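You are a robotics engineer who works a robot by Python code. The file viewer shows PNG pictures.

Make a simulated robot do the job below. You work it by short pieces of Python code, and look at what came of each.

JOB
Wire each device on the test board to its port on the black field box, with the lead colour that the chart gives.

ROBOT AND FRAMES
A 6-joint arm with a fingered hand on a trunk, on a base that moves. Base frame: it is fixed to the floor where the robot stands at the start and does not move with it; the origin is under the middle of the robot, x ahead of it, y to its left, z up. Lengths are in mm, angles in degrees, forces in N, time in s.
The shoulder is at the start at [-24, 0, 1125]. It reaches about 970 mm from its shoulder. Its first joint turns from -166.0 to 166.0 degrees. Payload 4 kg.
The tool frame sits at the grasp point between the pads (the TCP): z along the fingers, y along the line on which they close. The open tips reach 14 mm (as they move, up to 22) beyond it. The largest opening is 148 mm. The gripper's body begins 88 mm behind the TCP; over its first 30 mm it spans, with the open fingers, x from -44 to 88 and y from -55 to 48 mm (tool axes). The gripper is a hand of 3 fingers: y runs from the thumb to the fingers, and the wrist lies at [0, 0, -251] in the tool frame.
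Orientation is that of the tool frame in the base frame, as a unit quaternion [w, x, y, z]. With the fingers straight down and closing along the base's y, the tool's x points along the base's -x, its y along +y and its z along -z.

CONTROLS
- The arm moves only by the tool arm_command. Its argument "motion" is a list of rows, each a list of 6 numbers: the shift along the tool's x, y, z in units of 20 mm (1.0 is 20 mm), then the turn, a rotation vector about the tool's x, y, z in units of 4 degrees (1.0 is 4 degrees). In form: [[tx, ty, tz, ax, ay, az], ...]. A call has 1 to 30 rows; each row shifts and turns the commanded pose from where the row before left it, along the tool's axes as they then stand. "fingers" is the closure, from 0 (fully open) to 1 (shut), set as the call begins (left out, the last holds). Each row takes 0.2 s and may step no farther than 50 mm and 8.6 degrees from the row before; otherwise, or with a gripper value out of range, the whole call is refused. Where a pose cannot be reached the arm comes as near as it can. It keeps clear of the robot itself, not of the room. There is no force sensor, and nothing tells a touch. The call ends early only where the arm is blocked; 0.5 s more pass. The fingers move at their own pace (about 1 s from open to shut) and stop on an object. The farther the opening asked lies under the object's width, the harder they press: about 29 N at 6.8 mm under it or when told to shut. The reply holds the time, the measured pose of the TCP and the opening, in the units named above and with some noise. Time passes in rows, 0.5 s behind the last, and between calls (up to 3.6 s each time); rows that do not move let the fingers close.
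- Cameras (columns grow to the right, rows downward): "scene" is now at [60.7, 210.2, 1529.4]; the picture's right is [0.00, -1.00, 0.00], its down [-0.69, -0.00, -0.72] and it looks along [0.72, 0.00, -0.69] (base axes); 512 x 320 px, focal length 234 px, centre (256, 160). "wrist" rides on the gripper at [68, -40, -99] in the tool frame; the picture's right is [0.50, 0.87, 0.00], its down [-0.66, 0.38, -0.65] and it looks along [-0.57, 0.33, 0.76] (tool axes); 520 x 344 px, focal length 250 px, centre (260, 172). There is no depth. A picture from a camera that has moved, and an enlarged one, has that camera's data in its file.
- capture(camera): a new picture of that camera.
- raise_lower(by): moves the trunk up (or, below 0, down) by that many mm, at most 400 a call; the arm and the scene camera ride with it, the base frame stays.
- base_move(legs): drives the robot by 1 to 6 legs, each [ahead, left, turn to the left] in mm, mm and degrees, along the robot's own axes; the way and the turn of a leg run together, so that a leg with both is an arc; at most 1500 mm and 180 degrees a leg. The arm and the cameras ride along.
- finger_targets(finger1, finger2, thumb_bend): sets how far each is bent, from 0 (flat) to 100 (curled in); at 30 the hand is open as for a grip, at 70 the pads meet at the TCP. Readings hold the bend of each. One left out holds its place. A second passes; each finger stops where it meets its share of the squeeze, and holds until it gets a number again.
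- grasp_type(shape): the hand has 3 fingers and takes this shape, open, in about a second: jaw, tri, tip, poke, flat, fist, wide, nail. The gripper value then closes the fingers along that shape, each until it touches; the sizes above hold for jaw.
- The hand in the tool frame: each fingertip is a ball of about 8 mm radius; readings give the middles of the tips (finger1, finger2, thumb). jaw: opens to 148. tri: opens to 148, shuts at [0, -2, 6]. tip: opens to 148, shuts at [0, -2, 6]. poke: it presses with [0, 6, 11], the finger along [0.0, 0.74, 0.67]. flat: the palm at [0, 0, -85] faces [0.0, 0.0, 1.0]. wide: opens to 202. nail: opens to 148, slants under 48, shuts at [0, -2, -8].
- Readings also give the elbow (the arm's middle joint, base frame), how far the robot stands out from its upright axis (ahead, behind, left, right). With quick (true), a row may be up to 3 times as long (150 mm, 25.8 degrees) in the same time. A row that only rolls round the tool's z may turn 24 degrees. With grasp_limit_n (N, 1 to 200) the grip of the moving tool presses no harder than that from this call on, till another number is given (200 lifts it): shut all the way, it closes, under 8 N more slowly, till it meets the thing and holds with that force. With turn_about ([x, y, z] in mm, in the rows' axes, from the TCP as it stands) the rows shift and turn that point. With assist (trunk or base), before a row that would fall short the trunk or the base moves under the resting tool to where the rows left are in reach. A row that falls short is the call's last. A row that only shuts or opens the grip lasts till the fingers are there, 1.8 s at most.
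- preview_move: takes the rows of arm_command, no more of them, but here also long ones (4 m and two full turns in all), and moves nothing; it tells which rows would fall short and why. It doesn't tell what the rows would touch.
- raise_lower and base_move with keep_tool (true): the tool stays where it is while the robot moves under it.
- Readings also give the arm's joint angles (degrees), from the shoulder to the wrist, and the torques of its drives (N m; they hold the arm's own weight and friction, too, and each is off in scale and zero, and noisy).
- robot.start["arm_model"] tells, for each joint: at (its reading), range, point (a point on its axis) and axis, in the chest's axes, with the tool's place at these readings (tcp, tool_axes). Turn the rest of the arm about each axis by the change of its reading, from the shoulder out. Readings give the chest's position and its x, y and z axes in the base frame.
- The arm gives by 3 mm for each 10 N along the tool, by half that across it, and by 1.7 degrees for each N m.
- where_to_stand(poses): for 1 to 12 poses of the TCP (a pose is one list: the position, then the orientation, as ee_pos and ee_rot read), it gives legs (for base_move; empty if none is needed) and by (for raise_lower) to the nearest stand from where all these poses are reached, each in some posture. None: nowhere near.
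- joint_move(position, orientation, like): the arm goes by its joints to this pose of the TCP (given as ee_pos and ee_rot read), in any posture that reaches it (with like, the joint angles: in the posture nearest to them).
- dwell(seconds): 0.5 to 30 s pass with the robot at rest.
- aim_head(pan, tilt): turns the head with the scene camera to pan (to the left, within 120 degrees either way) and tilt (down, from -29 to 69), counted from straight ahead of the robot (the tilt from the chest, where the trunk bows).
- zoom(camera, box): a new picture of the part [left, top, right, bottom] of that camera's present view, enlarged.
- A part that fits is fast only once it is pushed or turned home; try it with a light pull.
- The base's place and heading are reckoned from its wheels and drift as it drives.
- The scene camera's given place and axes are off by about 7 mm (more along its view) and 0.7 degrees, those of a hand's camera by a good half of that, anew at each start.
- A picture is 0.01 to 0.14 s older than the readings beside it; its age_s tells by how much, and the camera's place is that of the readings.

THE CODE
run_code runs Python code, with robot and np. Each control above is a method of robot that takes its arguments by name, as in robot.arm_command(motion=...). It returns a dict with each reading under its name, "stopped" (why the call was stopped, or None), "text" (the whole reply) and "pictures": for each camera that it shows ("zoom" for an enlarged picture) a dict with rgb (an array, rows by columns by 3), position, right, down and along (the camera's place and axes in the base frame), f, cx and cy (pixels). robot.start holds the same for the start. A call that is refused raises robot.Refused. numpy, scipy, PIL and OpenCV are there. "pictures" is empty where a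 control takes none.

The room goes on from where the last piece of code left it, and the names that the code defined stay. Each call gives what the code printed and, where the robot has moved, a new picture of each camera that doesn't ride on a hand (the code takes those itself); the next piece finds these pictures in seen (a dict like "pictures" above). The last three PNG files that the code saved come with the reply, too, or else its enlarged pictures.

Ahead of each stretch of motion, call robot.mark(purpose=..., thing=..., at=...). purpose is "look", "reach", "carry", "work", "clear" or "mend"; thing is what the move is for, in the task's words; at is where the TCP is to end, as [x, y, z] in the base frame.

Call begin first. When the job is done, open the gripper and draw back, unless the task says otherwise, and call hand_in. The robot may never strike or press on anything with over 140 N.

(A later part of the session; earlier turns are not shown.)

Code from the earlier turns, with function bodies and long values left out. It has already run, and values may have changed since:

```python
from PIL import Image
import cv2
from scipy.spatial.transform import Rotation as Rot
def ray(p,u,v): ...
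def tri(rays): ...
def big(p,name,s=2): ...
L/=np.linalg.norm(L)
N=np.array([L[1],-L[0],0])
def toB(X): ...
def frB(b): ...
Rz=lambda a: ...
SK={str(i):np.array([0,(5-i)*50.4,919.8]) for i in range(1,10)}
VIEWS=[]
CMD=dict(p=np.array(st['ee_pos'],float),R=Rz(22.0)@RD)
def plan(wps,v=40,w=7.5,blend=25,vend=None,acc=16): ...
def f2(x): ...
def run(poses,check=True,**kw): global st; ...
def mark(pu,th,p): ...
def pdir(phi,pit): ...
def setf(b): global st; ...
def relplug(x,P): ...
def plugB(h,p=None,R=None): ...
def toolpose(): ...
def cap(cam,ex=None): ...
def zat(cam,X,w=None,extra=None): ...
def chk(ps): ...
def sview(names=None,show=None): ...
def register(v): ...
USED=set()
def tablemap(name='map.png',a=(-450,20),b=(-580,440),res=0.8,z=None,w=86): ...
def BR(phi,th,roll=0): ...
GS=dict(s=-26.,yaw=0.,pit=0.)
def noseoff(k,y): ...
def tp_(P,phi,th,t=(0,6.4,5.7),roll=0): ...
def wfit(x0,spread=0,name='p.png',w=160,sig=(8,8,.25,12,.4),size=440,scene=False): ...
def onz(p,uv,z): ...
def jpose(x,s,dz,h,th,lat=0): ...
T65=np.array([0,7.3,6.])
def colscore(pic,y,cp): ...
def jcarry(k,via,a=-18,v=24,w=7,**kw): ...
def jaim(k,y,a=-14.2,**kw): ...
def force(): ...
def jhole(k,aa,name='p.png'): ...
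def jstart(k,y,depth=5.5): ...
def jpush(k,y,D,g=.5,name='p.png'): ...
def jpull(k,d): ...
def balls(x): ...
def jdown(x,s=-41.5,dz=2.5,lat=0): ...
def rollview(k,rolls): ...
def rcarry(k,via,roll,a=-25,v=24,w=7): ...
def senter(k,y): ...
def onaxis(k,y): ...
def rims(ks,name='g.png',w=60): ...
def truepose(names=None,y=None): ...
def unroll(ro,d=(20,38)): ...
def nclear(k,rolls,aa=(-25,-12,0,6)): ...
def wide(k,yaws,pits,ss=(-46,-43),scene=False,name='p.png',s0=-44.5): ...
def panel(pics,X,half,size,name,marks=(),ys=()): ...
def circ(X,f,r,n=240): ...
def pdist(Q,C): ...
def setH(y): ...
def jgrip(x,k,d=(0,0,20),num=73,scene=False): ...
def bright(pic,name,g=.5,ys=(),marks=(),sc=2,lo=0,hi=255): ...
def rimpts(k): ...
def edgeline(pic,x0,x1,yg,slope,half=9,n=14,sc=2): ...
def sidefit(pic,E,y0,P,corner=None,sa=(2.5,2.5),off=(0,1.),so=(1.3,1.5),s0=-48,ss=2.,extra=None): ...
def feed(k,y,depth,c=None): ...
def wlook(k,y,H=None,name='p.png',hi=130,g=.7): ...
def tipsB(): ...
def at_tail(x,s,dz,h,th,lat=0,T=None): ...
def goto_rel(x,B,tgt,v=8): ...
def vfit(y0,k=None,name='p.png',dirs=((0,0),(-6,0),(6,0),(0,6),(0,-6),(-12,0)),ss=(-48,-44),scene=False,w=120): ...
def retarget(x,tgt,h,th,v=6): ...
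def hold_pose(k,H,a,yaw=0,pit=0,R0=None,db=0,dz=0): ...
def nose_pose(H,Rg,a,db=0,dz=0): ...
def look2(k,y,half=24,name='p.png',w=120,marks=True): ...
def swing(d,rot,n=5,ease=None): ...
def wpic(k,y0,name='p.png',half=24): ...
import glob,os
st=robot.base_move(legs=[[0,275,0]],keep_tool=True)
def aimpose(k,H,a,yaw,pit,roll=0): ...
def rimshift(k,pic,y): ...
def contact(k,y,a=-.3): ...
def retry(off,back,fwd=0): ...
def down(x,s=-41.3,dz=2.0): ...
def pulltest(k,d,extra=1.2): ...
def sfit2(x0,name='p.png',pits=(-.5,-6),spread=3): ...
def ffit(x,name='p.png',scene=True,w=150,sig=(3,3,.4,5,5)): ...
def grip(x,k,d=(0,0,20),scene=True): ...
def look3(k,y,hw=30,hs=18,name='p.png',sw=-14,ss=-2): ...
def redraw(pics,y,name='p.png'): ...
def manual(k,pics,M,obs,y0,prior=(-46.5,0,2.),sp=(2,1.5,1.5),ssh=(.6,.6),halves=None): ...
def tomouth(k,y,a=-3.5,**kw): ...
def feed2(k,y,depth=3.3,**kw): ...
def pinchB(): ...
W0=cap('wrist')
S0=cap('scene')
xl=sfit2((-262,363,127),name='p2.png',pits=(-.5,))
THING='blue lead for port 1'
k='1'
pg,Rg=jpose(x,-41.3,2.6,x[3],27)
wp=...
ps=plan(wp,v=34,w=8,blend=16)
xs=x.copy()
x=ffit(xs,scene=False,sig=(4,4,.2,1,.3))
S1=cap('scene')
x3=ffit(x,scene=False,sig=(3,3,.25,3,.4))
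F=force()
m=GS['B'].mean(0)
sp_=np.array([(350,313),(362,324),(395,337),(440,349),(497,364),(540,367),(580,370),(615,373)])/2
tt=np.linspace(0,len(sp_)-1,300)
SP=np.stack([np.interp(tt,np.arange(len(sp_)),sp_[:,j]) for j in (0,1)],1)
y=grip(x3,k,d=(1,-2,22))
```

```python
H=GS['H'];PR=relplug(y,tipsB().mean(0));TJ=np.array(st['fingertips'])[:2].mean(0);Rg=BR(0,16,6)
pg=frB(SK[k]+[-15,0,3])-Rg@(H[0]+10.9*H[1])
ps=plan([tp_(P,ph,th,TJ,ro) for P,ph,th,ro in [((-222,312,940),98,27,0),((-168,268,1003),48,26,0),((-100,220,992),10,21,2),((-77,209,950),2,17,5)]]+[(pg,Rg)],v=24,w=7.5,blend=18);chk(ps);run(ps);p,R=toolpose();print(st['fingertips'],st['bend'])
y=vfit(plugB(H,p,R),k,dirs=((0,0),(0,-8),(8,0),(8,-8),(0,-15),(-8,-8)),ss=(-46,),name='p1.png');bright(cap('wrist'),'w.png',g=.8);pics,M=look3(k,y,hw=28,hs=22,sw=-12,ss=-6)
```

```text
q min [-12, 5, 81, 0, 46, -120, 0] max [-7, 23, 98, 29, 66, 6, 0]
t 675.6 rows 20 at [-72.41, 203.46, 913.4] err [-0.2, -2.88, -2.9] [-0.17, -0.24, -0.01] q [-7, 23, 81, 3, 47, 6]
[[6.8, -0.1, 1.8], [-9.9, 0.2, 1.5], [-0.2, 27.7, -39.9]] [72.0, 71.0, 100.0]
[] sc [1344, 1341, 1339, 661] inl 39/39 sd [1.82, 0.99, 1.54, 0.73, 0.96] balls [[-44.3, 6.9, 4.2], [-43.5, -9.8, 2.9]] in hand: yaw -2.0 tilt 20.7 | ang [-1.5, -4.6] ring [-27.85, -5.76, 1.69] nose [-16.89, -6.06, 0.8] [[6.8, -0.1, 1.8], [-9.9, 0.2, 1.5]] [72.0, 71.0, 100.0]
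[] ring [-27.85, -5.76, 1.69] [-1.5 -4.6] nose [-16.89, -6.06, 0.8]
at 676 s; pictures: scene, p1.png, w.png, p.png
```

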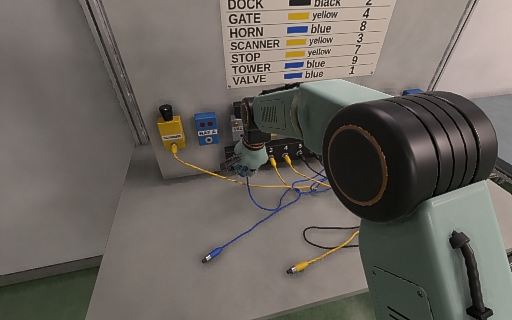

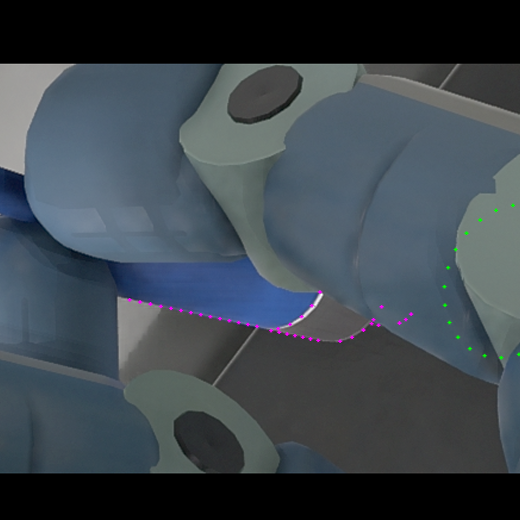

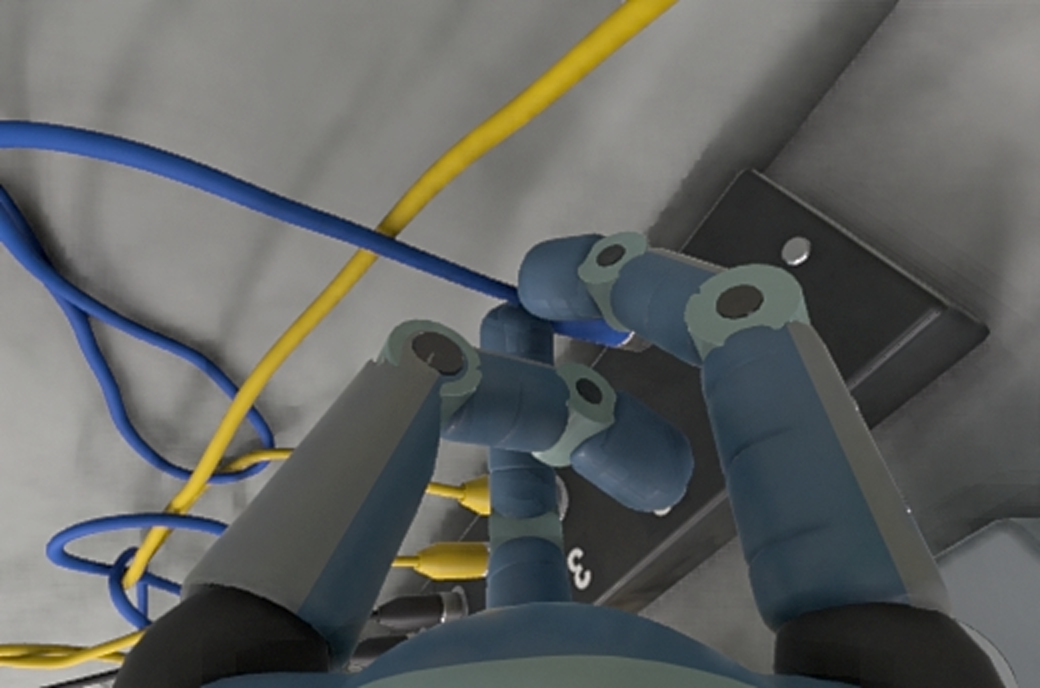

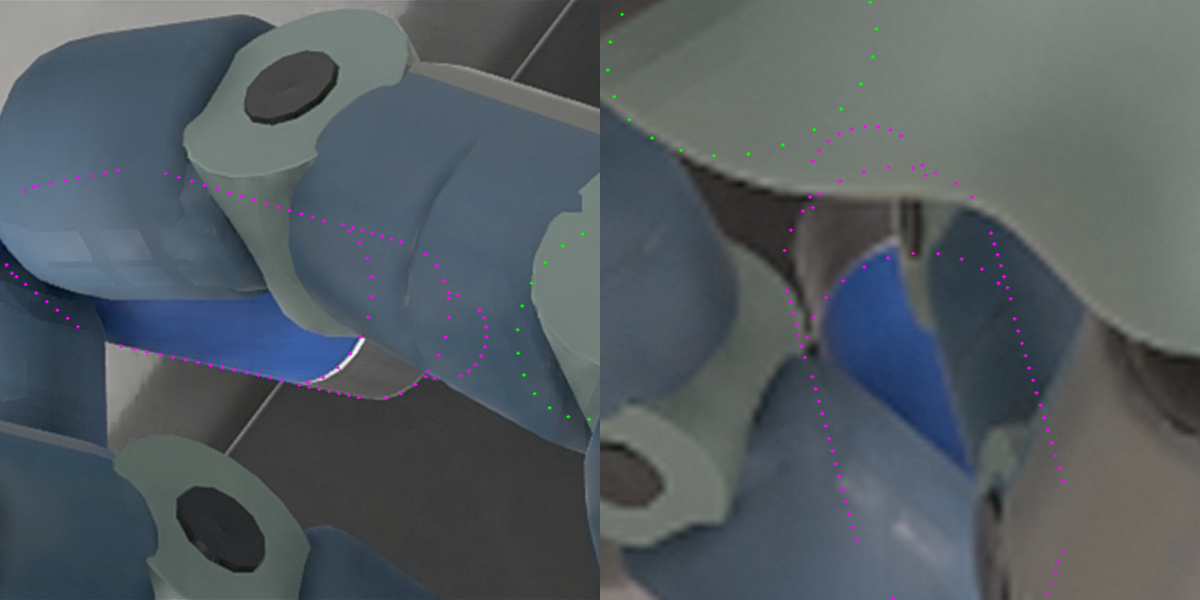

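```python
obs=[dict(side=[(120,347),(200,362),(280,378),(345,392)],rear=[(362,340),(350,358),(333,372),(315,382)],front=[(425,378),(408,392),(385,399)]),dict(front=[(202,205),(194,235),(194,262)],side=[(200,290),(210,325)],rear=[(295,241),(268,252),(243,273),(227,300),(220,330)])]
print(PR);y=manual(k,pics,M,obs,y,prior=(-45.3,-.8,3.1),ssh=(1.2,.4));y0,pics,M=tomouth(k,y,a=-4,hw=24,hs=20,sw=-8,ss=-4)
```

```text
[-45.8  -0.7   3.1]
[] ring [-26.43, -6.54, 2.06] ang [-0.9 -3.9] nose [-15.45, -6.71, 1.31] shift [-0.2 -1.1  0.1 -0.1] rms 0.46 sd [1.2 0.4 1.  0.6 0.7] P [-45.3  -0.2   3.6]
in hand yaw -1.3 tilt 20.1
t 676.7 rows 3 at [-59.94, 211.72, 914.2] err [0.81, -1.21, -1.45] [-0.16, -0.12, 0.09] q [-8, 25, 78, 2, 49, 7]
[[6.8, -0.1, 1.8], [-9.9, 0.2, 1.5], [-0.2, 27.7, -39.9]] [72.0, 71.0, 100.0] [-0.1  0.5  0.1]
[] ring [-13.98, 1.92, 2.11] [-0.8 -4. ] nose [-3.01, 1.77, 1.34]
at 677 s; pictures: scene, p.png
```

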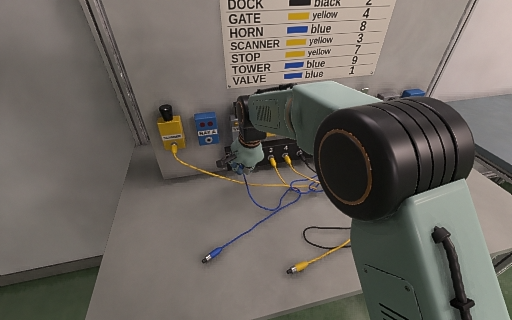

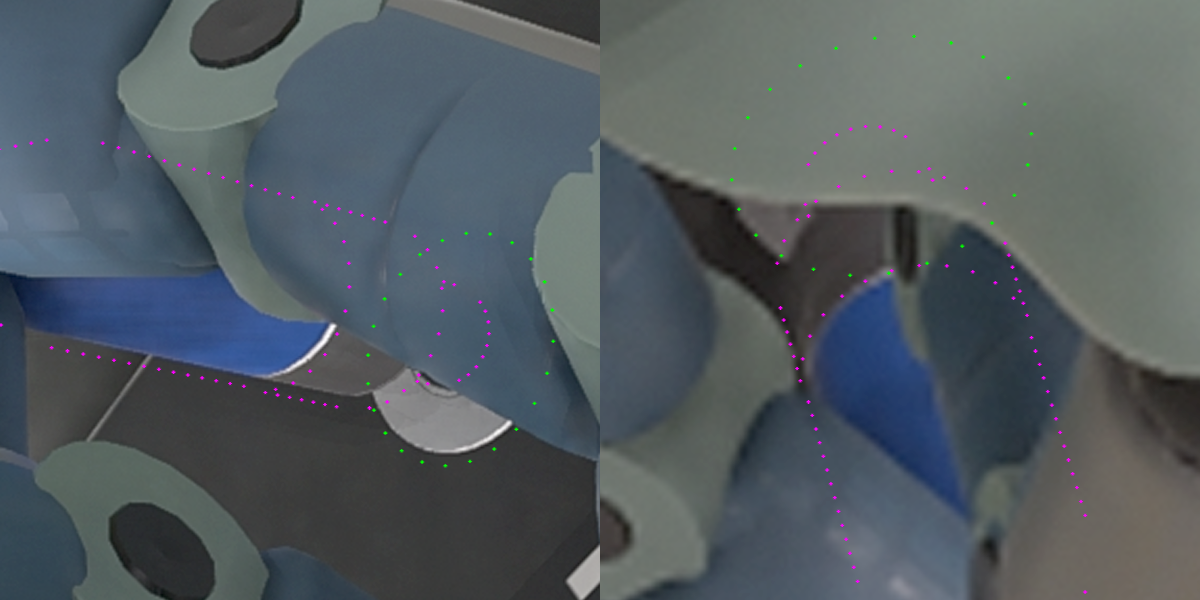

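```python
obs=[dict(side=[(40,333),(140,353),(240,372),(340,393)],rear=[(333,326),(320,347),(300,365),(278,375)],front=[(408,369),(390,385),(365,395)],rim=[(375,398),(388,425),(415,446),(448,453),(485,443),(510,423)]),dict(front=[(214,208),(197,235),(188,262)],side=[(190,300),(200,335)],rear=[(290,271),(260,282),(232,305),(215,340),(211,370)],rim=[(140,208),(155,238),(178,260)])]
y=manual(k,pics,M,obs,y0,prior=(-45.5,-.8,3.3),ssh=(1.2,.4));o=noseoff(k,y)
if np.hypot(o[1],o[2])<2.6: y0,pics,M=feed2(k,y,depth=3.5,hw=24,hs=20,sw=-8,ss=-4)
```

```text
[] ring [-12.49, 0.87, 0.52] ang [-1.9 -5.4] nose [-1.54, 0.5, -0.5] shift [-0.1 -1.1 -0.1 -0. ] rms 0.64 sd [0.5 0.2 0.4 0.5 0.6] P [-47.   -0.1   4. ]
in hand yaw -2.6 tilt 21.3
t 677.6 rows 3 at [-55.71, 212.61, 915.8] err [0.04, 0.28, -0.72] [-0.15, -0.16, 0.04] q [-8, 26, 76, 2, 49, 7]
[[7.0, -0.2, 1.0], [-9.9, 0.2, 1.5], [-0.2, 27.7, -39.9]] [72.0, 71.0, 100.0] F [0.7 0.1 0.7]
[] ring [-8.22, 1.78, 1.64] [-2.  -5.3] nose [2.73, 1.4, 0.62]
at 678 s; pictures: scene, p.png
```

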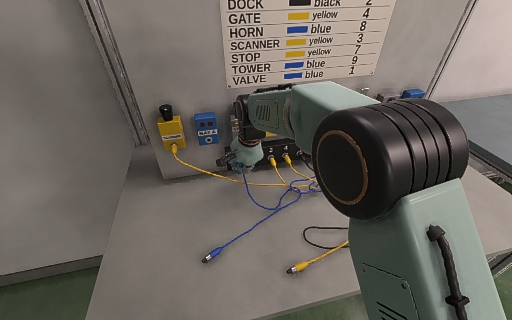

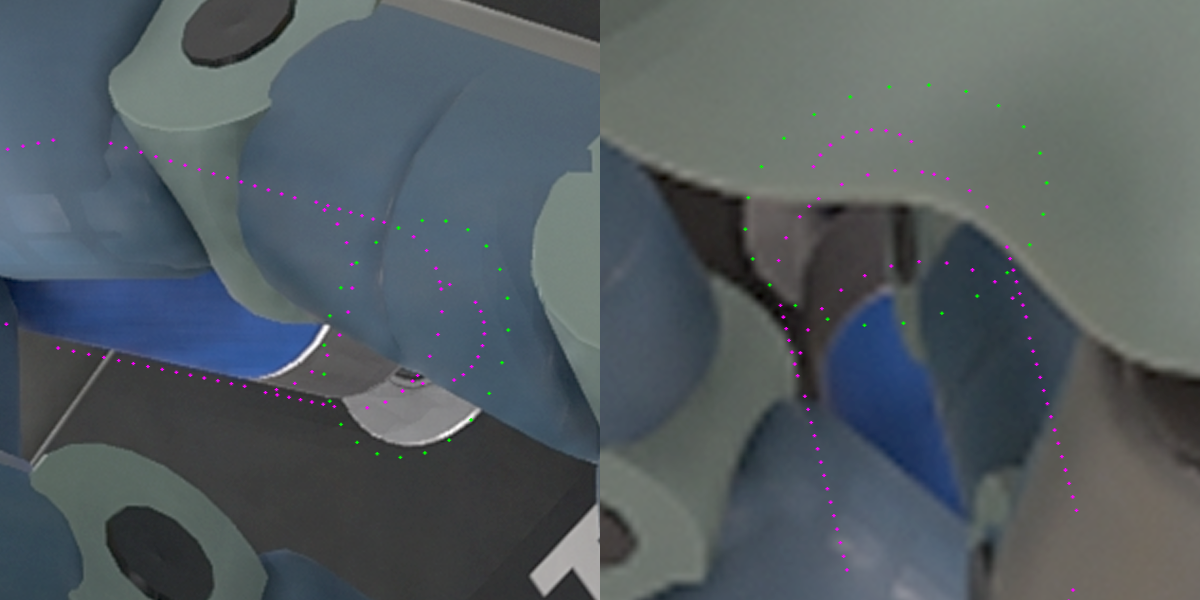

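```python
P=pinchB();print(f2(P));swing((15,-.2-P[1]+.8,3.6-P[2]+.8),(-4,8,0),n=5,ease=lambda u:u**1.3) if False else None
def swingpush(d,rot,n=6,m=3):
    """lateral part and turn within the first m rows, the feed all along"""
    T=np.array(st['fingertips'])[:2].mean(0);R0=CMD['R'];c=CMD['p']+R0@T;ps=[]
    for i in range(1,n+1):
        u=min(1,i/m);Q=Rz(rot[2]*u)@Rot.from_rotvec(N*np.radians(rot[0]*u)).as_matrix()@Rot.from_rotvec(-L*np.radians(rot[1]*u)).as_matrix();Rg=Q@R0
        ps.append((c+d[0]*(i/n)**1.25*N+d[1]*u*L+[0,0,d[2]*u]-Rg@T,Rg))
    run(ps);print(st['fingertips'],st['bend'],'F',force())
swingpush((18,-1.6,-5),(-4,7,0));pics,M=wpic(k,np.r_[SK[k]+[-.3,0,0],0,0])
```

```text
[-54.8, 3.36, 10.4]
t 679.4 rows 6 at [-41.51, 209.07, 910.0] err [-3.59, -2.21, -0.91] [-0.17, 0.46, -0.08] q [-9, 25, 80, -5, 41, 12]
[[5.6, -6.0, -0.7], [-10.3, -6.2, 0.4], [-0.2, 27.7, -39.9]] [74.0, 73.0, 100.0] F [ 9.5 -0.5 -0.1]
[] P [-46.6, -1.67, 4.13]
at 679 s; pictures: scene, p.png
```

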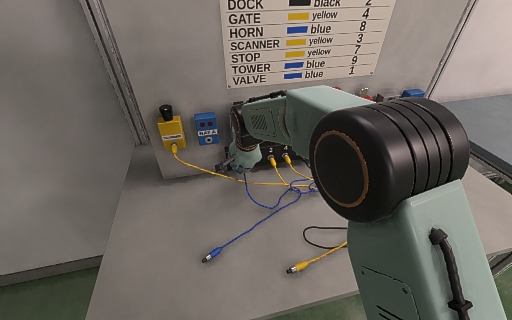

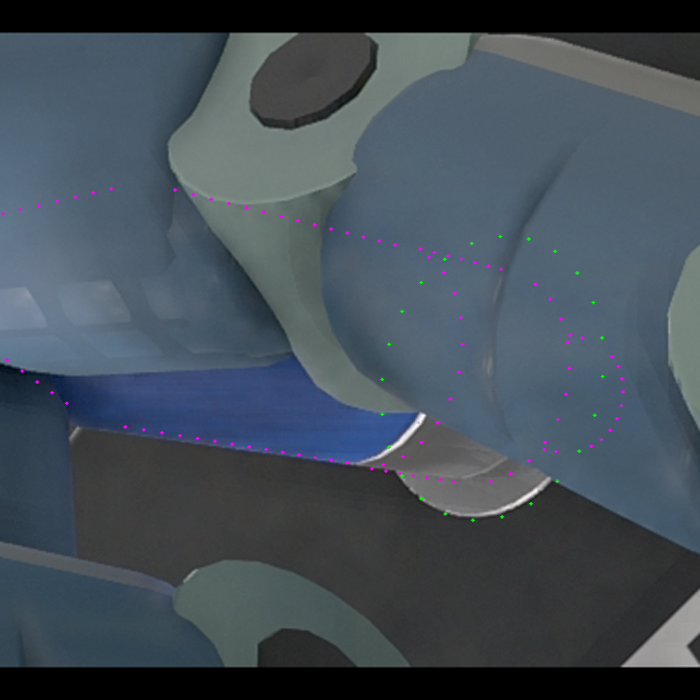

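```python
swing((8,.5,0),(0,1,0),n=3);pics,M=wpic(k,np.r_[SK[k]+[-.3,0,0],0,0])
```

```text
t 680.3 rows 3 at [-35.95, 210.29, 909.3] err [-5.85, -0.85, -1.09] [0.03, 0.5, -0.04] q [-9, 26, 79, -5, 40, 12]
[[6.5, -9.1, -1.9], [-10.3, -8.9, -1.7], [-0.2, 27.7, -39.9]] [75.0, 73.0, 100.0] F [16.5 -1.2  1.8]
[] P [-44.19, 0.59, 4.31]
at 680 s; pictures: scene, p.png
```

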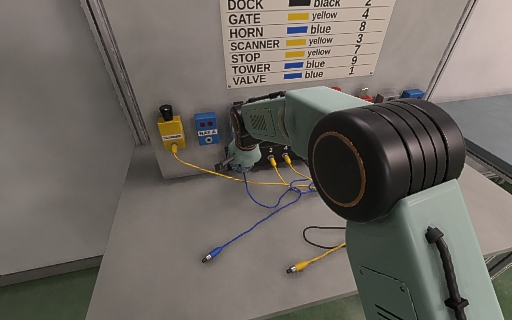

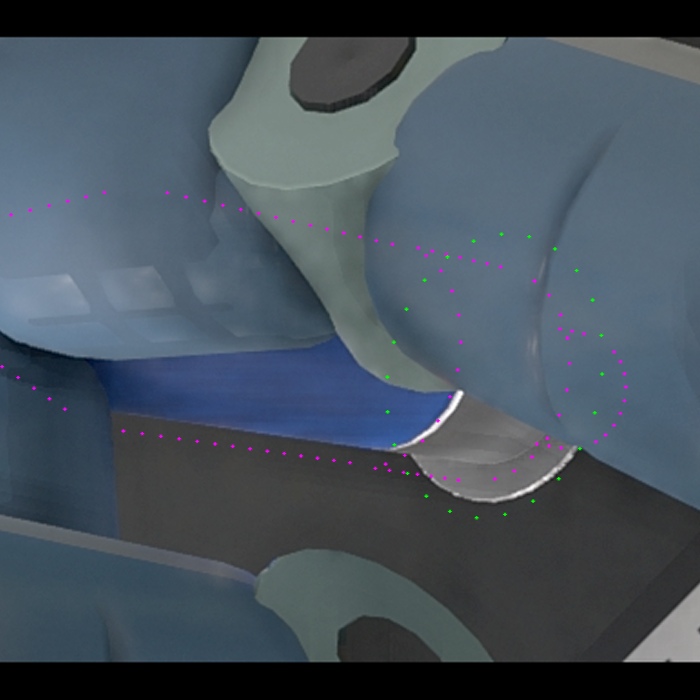

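```python
def pulltest(k,d,dz=-1.5):
    p0=CMD['p'].copy();R0=CMD['R'];run([(p0-N*d*u+[0,0,dz*u],R0) for u in (.15,.45,.75,1)]);print(st['fingertips'],st['bend'],'F',force());return wpic(k,np.r_[SK[k]+[-.3,0,0],0,0])
pics,M=pulltest(k,24)
```

```text
t 681.5 rows 4 at [-51.91, 209.47, 908.3] err [1.61, -1.76, -1.11] [0.13, -0.09, -0.19] q [-10, 23, 85, -6, 36, 13]
[[5.2, 2.1, 1.1], [-8.6, 1.5, 2.3], [-0.2, 27.7, -39.9]] [72.0, 71.0, 100.0] F [-3.2 -0.1 -1.8]
[] P [-49.42, -0.02, 3.92]
at 681 s; pictures: scene, p.png
```

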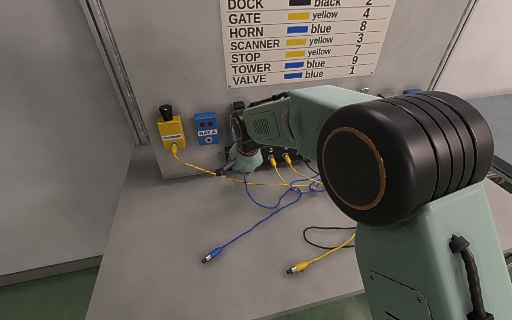

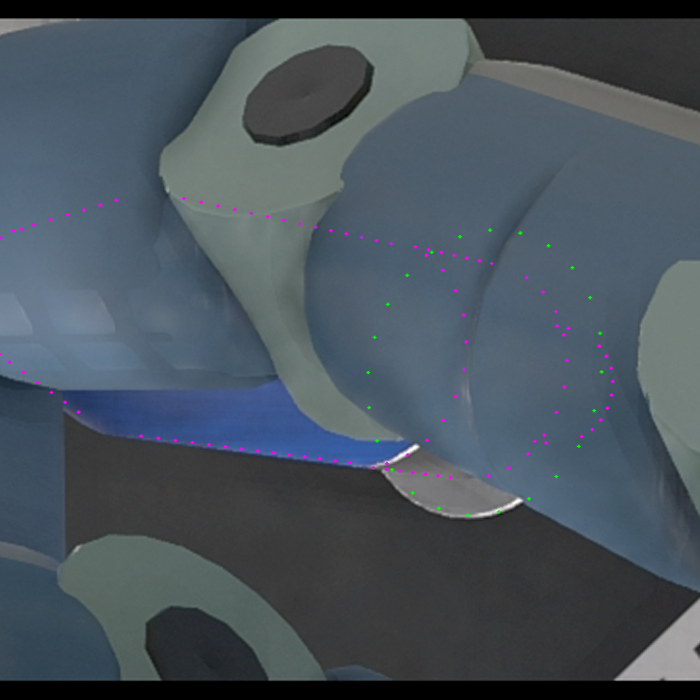

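```python
USED.add('1');im=np.asarray(S0['rgb']).astype(np.uint8);Image.fromarray(im[120:250,330:470]).resize((1120,1040),Image.BICUBIC).save('s.png');print(onz(S0,(431,161),857),onz(S0,(426,166),857),onz(S0,(402,200),857))
```

```text
[-100.8 -476.1  857. ] [-120.1 -436.7  857. ] [-236.5 -243.1  857. ]
at 681 s; pictures: s.png
```

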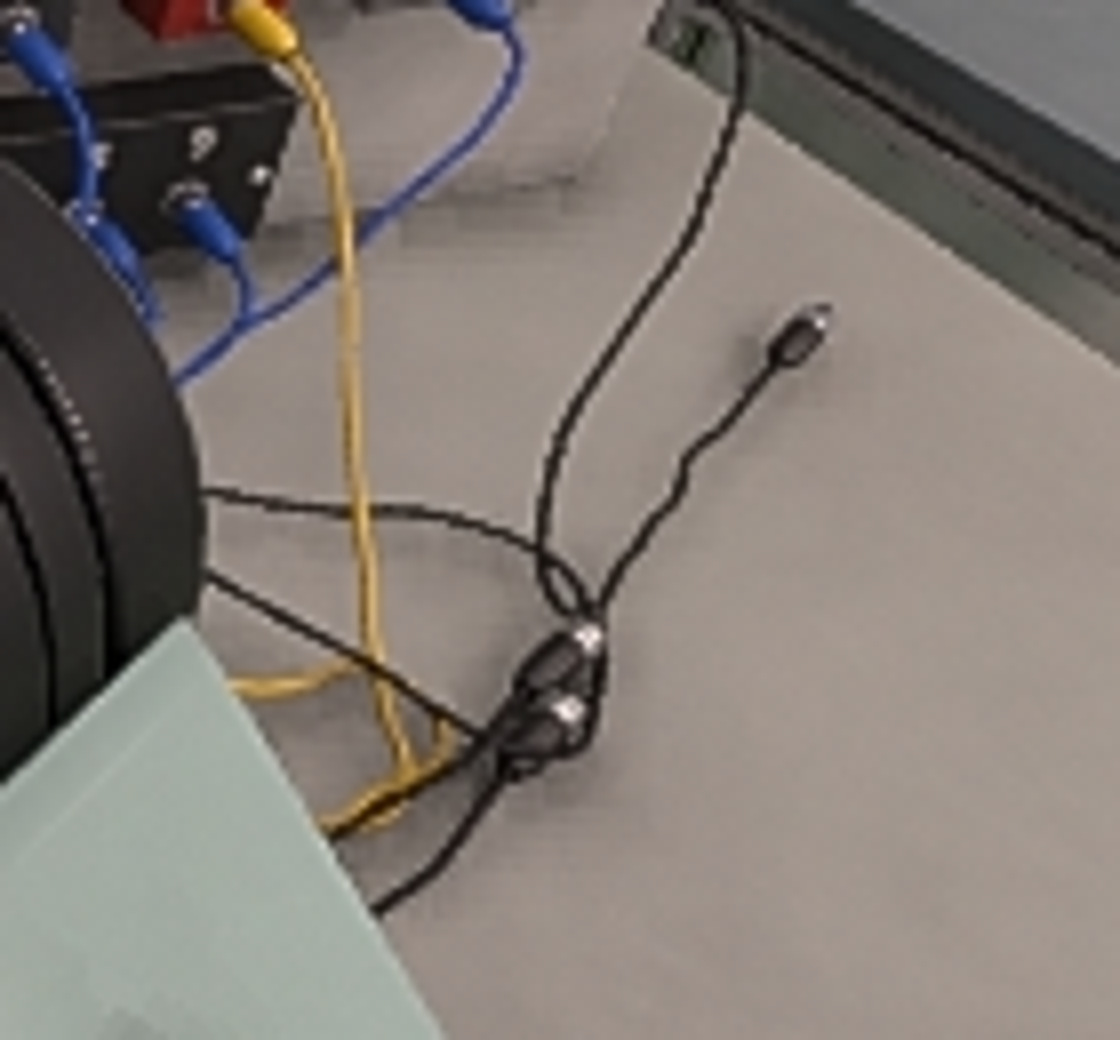

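```python
mark('clear',THING,CMD['p']+[0,0,60]-20*N);setf([65,65,None]);THING='black lead for BAY A';k='BAYA';x=np.array([-103,-472,857.3,-62,-.5]);pg,Rg=jpose(x,-41.3,2.6,x[3],27);mark('reach',THING,pg)
wp=[tp_((-52,208,935),0,25,T65),tp_((-110,200,1000),-5,26,T65),tp_((-225,60,1035),-22,27,T65),tp_((-215,-300,1035),-52,27,T65),tp_((-140,-440,985),-62,27,T65),(pg+[0,0,55],Rg)];ps=plan(wp,v=42,w=8,blend=20);chk(ps);run(ps);bright(cap('wrist'),'w.png',g=.8)
x=wfit(x,spread=4,name='p.png')
```

```text
bend [65.0, 65.0, 100.0] tips [[16.2, 9.4, 4.3], [-15.5, 9.2, 5.9], [0.0, 27.7, -39.3]] 
q min [-12, -11, 33, -15, 38, 11, 0] max [44, 51, 112, 2, 65, 30, 0]
t 688.0 rows 24 at [-127.66, -429.39, 916.2] err [-0.21, -2.27, -0.14] [0.05, 0.07, -0.17] q [42, 51, 38, -3, 58, 23]
[-99.36, -481.16, 857.38, -63.24, -0.7] sc 2072 inl 88/88 [] balls [[-48.8, 13.2, 58.3], [-47.9, -16.7, 57.8]] hand-cmd [-0.2, -2.3, -0.1] tq [-26.2, -8.4, -0.46]
at 688 s; pictures: scene, w.png, p.png
```

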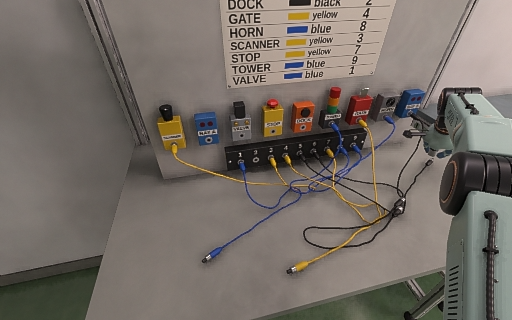

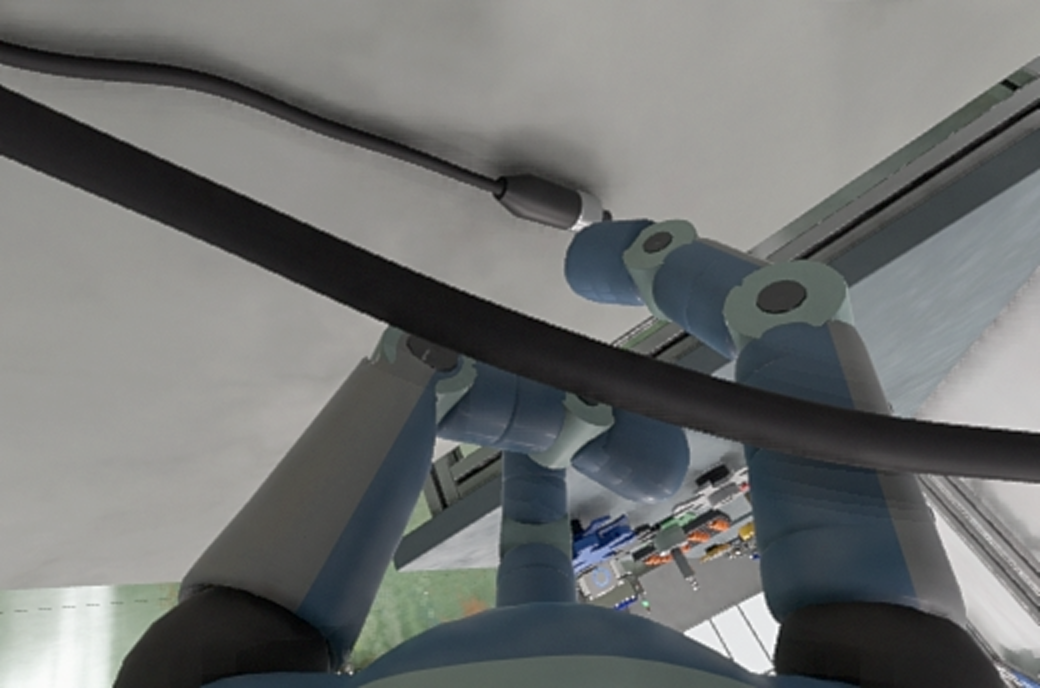

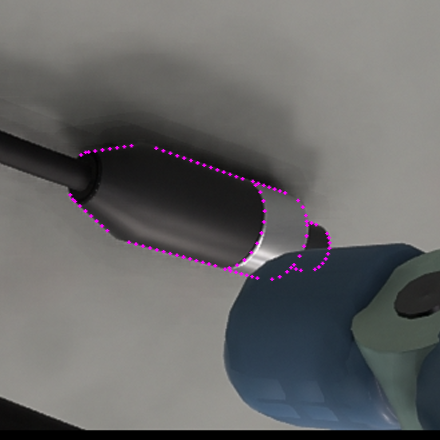

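```python
def seats(names,name='q.png',w=260):
    ims=[];n=len(VIEWS);exs=None
    if sview([q for q in SK if q not in USED]): exs,_=register(VIEWS[-1])
    del VIEWS[n:]
    for q in names:
        X=frB(SK[q])-8*N;pic=zat('scene',X,43,exs);panel([pic],X,24,w,'t.png',ys=[np.r_[SK[q]+[-.3,0,0],0,0]]);im=np.array(Image.open('t.png'));cv2.putText(im,q,(4,18),0,.6,(255,0,0),2);ims.append(im)
    while len(ims)%6: ims.append(ims[0]*0)
    Image.fromarray(np.vstack([np.hstack(ims[i:i+6]) for i in range(0,len(ims),6)])).save(name)
seats([q for q in SK if q in USED]);tablemap('map.png',a=(-450,0),b=(-460,420),res=.8);os.remove('t.png')
```

```text
at 688 s; pictures: q.png, map.png
```

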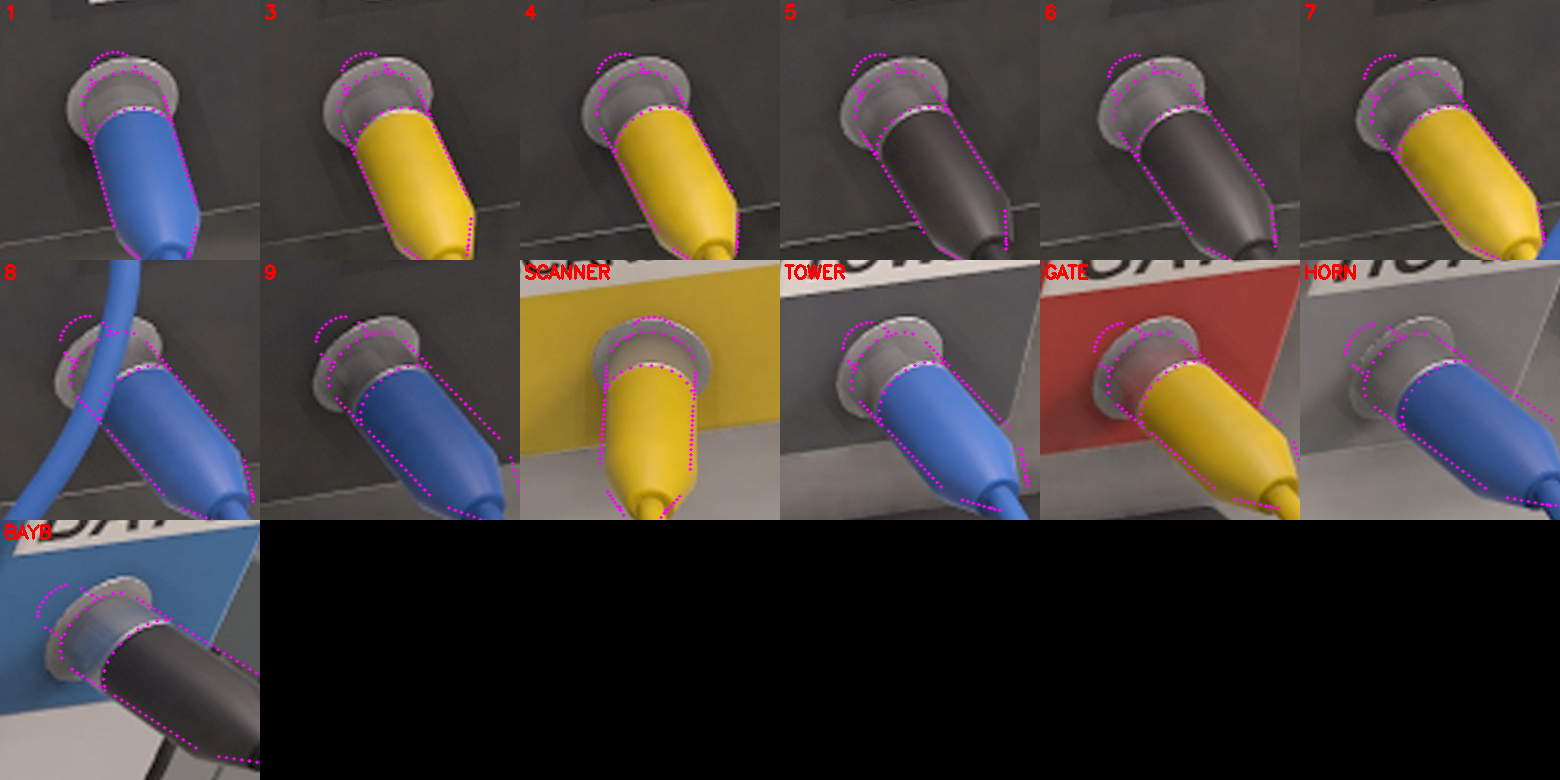

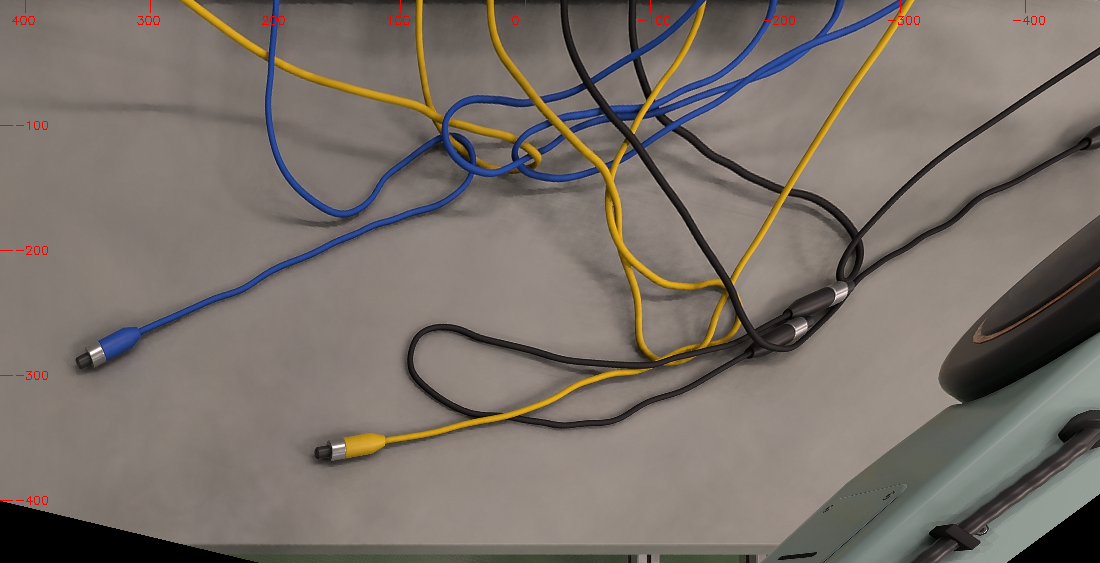

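```python
setf([66,66,None]);B=balls(x);print(B.round(1));pg=CMD['p']+(-41.5-B[:,0].mean())*pdir(x[3],0)-B[:,1].mean()*pdir(x[3]+90,0)+[0,0,12-B[:,2].mean()]
run(plan([(pg+[0,0,14],CMD['R']),(pg,CMD['R'])],v=14,blend=6));x=ffit(x,scene=False,sig=(4,4,.2,1,.3),name='p1.png')
GS['tq']=np.array(st['joint torques']);goto_rel(x,GS['B'].mean(0),(-41.5,0,2.3),v=7);x3=ffit(x,scene=False,sig=(3,3,.25,3,.4));F=force();print(F);bright(cap('wrist'),'w.png',g=.8)
```

```text
bend [66.0, 66.0, 100.0] tips [[13.4, 7.2, 4.9], [-12.3, 7.9, 6.4], [0.6, 28.0, -38.2]] 
[[-51.   12.4  57.9]
 [-49.2 -13.2  56.9]]
t 690.2 rows 4 at [-122.3, -435.63, 871.1] err [0.25, -1.71, 0.03] [0.01, 0.07, -0.07] q [42, 54, 39, -3, 54, 24]
[] [-98.08, -479.93, 857.37, -63.45, -0.66] inl 22/22 balls [[-41.4, 11.4, 12.6], [-39.5, -14.3, 11.6]] hand-cmd [0.25, -1.71, 0.03]
t 691.0 rows 2 at [-123.89, -435.32, 861.4] err [-1.9, -2.16, 0.35] [-0.15, 0.03, -0.16] q [42, 54, 40, -3, 52, 24]
[] [-99.82, -479.47, 857.41, -62.47, -0.7] inl 34/36 balls [[-41.6, 12.8, 3.1], [-40.1, -12.9, 2.1]] hand-cmd [-1.9, -2.16, 0.35]
[ 0.5  0.  -2.3]
at 691 s; pictures: scene, p1.png, p.png, w.png
```

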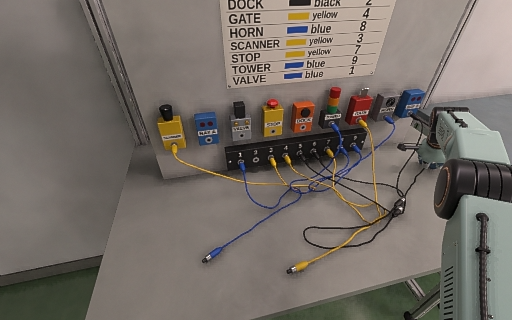

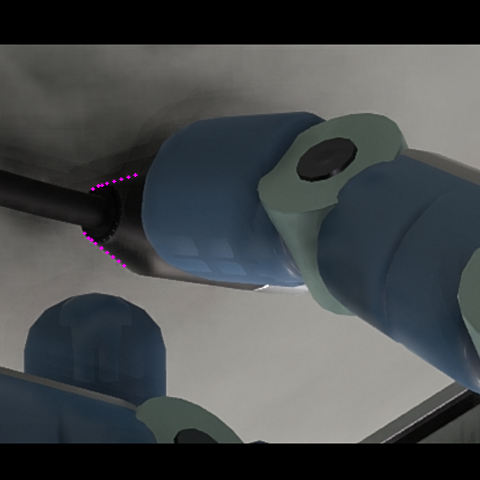

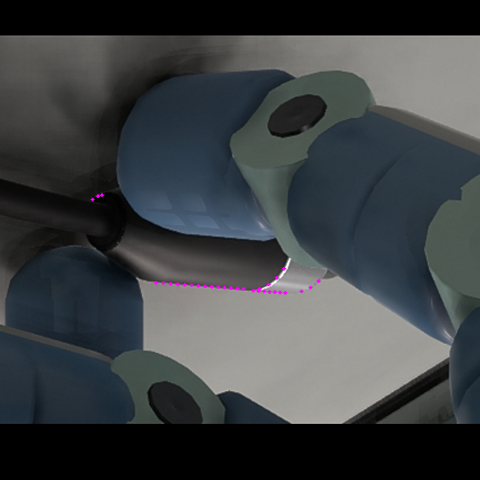

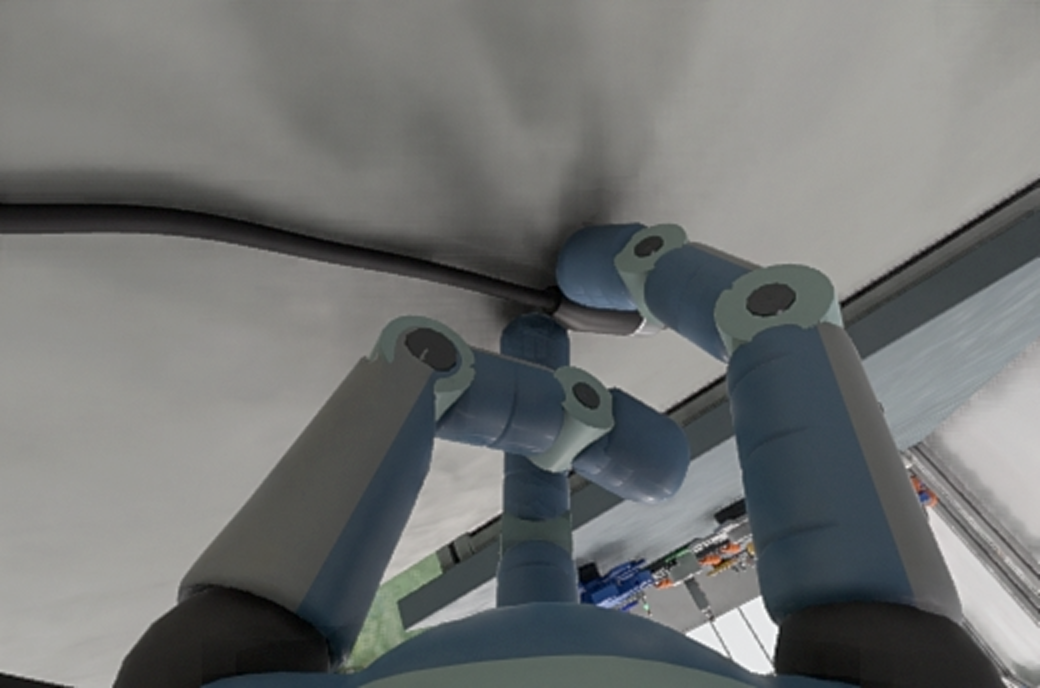

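```python
y=grip(x3,k,d=(-4,0,30),scene=False);bright(cap('wrist'),'w.png',g=.8);z=zat('scene',frB(np.array([-110,-370,950.])),90);bright(z,'s.png',g=.8)
```

```text
bend [77.0, 68.0, 100.0] tips [[-0.6, -4.8, -4.2], [-11.5, 3.7, 5.2], [-0.5, 28.0, -39.4]] 
F [-1.1  0.8 -3.8]
t 693.8 rows 4 at [-128.24, -433.79, 891.8] err [-2.03, -1.46, 0.01] [-0.03, 0.15, -0.14] q [42, 52, 40, -3, 55, 23]
[] sc [0, 0, 0, 0] inl 8/8 sd [4.69, 4.09, 4.92, 6.26, 6.38] balls [[-53.7, -5.4, 5.1], [-39.1, 5.4, -2.1]] in hand: yaw -0.4 tilt 28.3 | ang [-62.5, -1.3] [-114.7, -473.32, 893.98] [[-11.6, -8.0, -13.6], [-0.9, 1.5, -0.4]] [83.0, 74.0, 100.0]
at 694 s; pictures: scene, p.png, w.png, s.png
```

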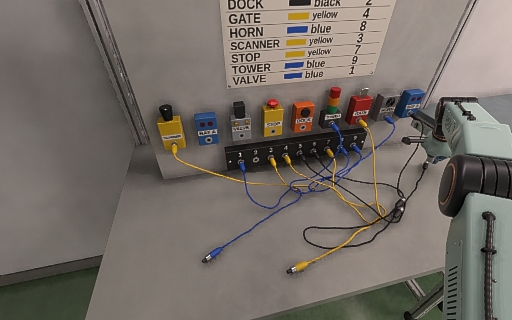

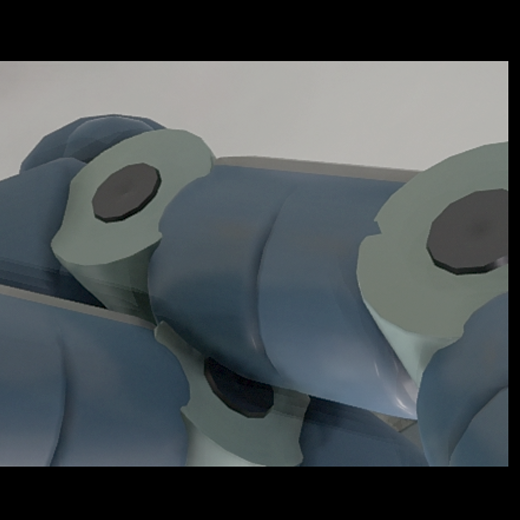

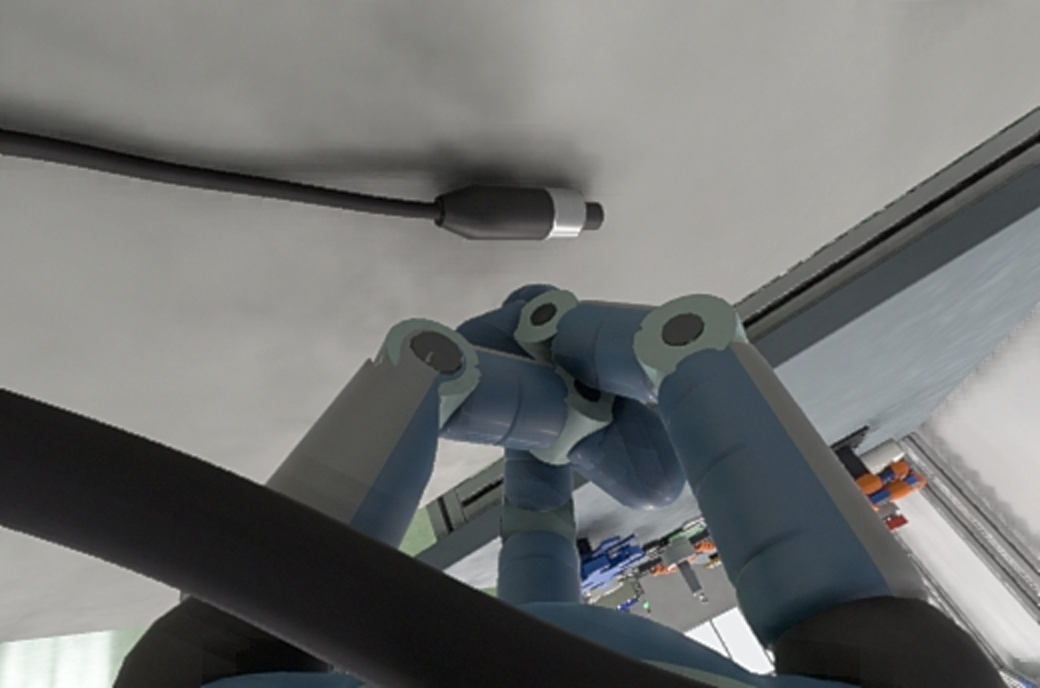

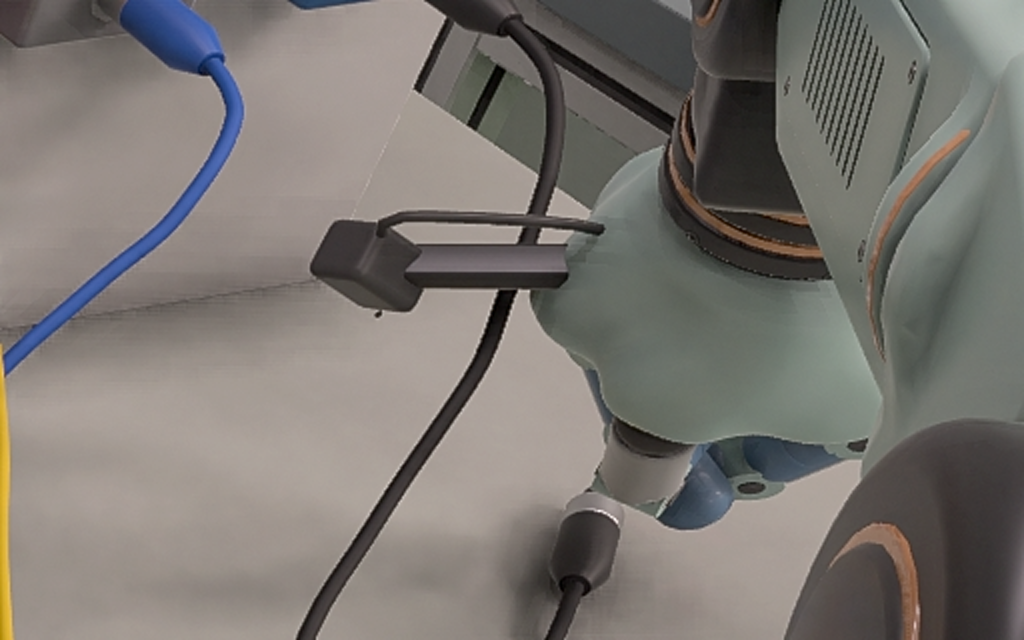

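```python
import inspect
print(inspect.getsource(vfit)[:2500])
mark('mend',THING,CMD['p'])
setf([66,66,None])
p,R,ex,ks=truepose()
w=cap('wrist',ex);bright(w,'w.png',.6)
print(onz(w,(440/2,210/2),857.3),onz(w,(580/2,213/2),857.3), toB(CMD['p']))
```

```text
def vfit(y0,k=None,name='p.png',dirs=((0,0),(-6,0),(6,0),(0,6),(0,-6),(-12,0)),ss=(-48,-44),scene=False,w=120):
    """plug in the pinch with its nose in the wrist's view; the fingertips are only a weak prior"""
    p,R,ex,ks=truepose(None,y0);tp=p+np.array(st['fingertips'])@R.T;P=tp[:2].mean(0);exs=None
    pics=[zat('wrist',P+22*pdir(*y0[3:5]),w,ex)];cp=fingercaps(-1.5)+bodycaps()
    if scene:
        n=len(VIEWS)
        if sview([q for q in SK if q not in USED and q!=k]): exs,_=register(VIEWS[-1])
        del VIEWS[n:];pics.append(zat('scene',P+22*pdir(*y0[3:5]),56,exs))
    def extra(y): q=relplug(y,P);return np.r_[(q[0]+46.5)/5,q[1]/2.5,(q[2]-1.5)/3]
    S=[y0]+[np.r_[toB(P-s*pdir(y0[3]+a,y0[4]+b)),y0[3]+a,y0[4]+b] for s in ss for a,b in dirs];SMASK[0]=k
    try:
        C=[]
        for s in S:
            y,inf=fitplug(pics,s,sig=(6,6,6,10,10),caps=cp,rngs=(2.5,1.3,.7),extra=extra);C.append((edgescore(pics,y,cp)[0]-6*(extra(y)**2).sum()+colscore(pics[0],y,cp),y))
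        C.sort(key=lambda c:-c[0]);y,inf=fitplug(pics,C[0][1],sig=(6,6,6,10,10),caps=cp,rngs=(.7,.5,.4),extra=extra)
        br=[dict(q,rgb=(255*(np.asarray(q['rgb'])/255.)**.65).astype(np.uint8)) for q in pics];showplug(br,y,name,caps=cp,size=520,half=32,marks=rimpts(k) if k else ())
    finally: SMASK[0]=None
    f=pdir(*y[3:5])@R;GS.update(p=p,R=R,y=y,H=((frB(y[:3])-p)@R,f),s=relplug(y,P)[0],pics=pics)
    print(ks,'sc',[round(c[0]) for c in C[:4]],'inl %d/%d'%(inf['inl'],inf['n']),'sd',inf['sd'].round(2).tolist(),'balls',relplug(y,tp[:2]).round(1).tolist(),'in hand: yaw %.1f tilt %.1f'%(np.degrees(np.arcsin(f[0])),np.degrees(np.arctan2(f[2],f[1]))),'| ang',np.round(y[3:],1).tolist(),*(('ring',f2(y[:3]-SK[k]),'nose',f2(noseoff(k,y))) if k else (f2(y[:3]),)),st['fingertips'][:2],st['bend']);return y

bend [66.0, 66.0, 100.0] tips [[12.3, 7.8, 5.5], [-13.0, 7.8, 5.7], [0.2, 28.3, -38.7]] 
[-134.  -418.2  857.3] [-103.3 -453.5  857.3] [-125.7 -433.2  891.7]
at 696 s; pictures: scene, w.png
```

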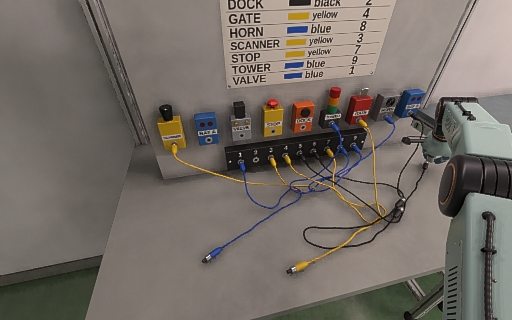

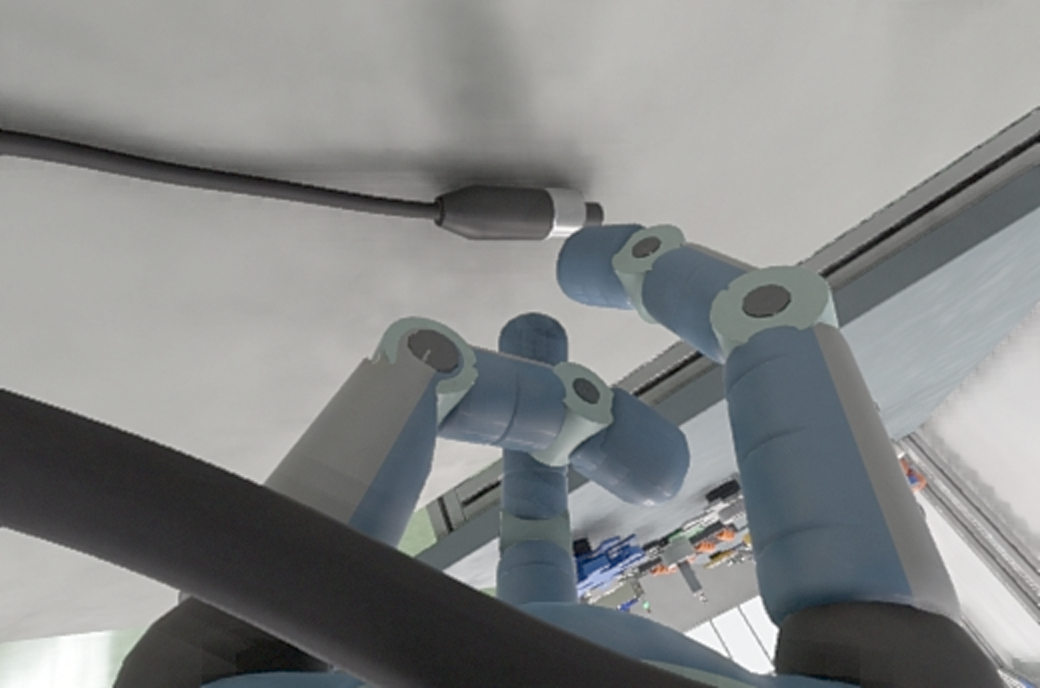

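```python
x=wfit(np.array([-103.3,-453.5,857.3,-49,-.5]),spread=3)
print(T65, GS['balls'])
```

```text
[-106.36, -451.26, 857.47, -50.2, -0.88] sc 2504 inl 97/98 [] balls [[-15.2, 4.3, 32.6], [-20.3, -20.5, 32.4]] hand-cmd [-2.0, -1.5, -0.1] tq [-25.89, -8.51, -0.4]
[0.  7.3 6. ] [[-15.2   4.3  32.6]
 [-20.3 -20.5  32.4]]
at 696 s; pictures: p.png
```

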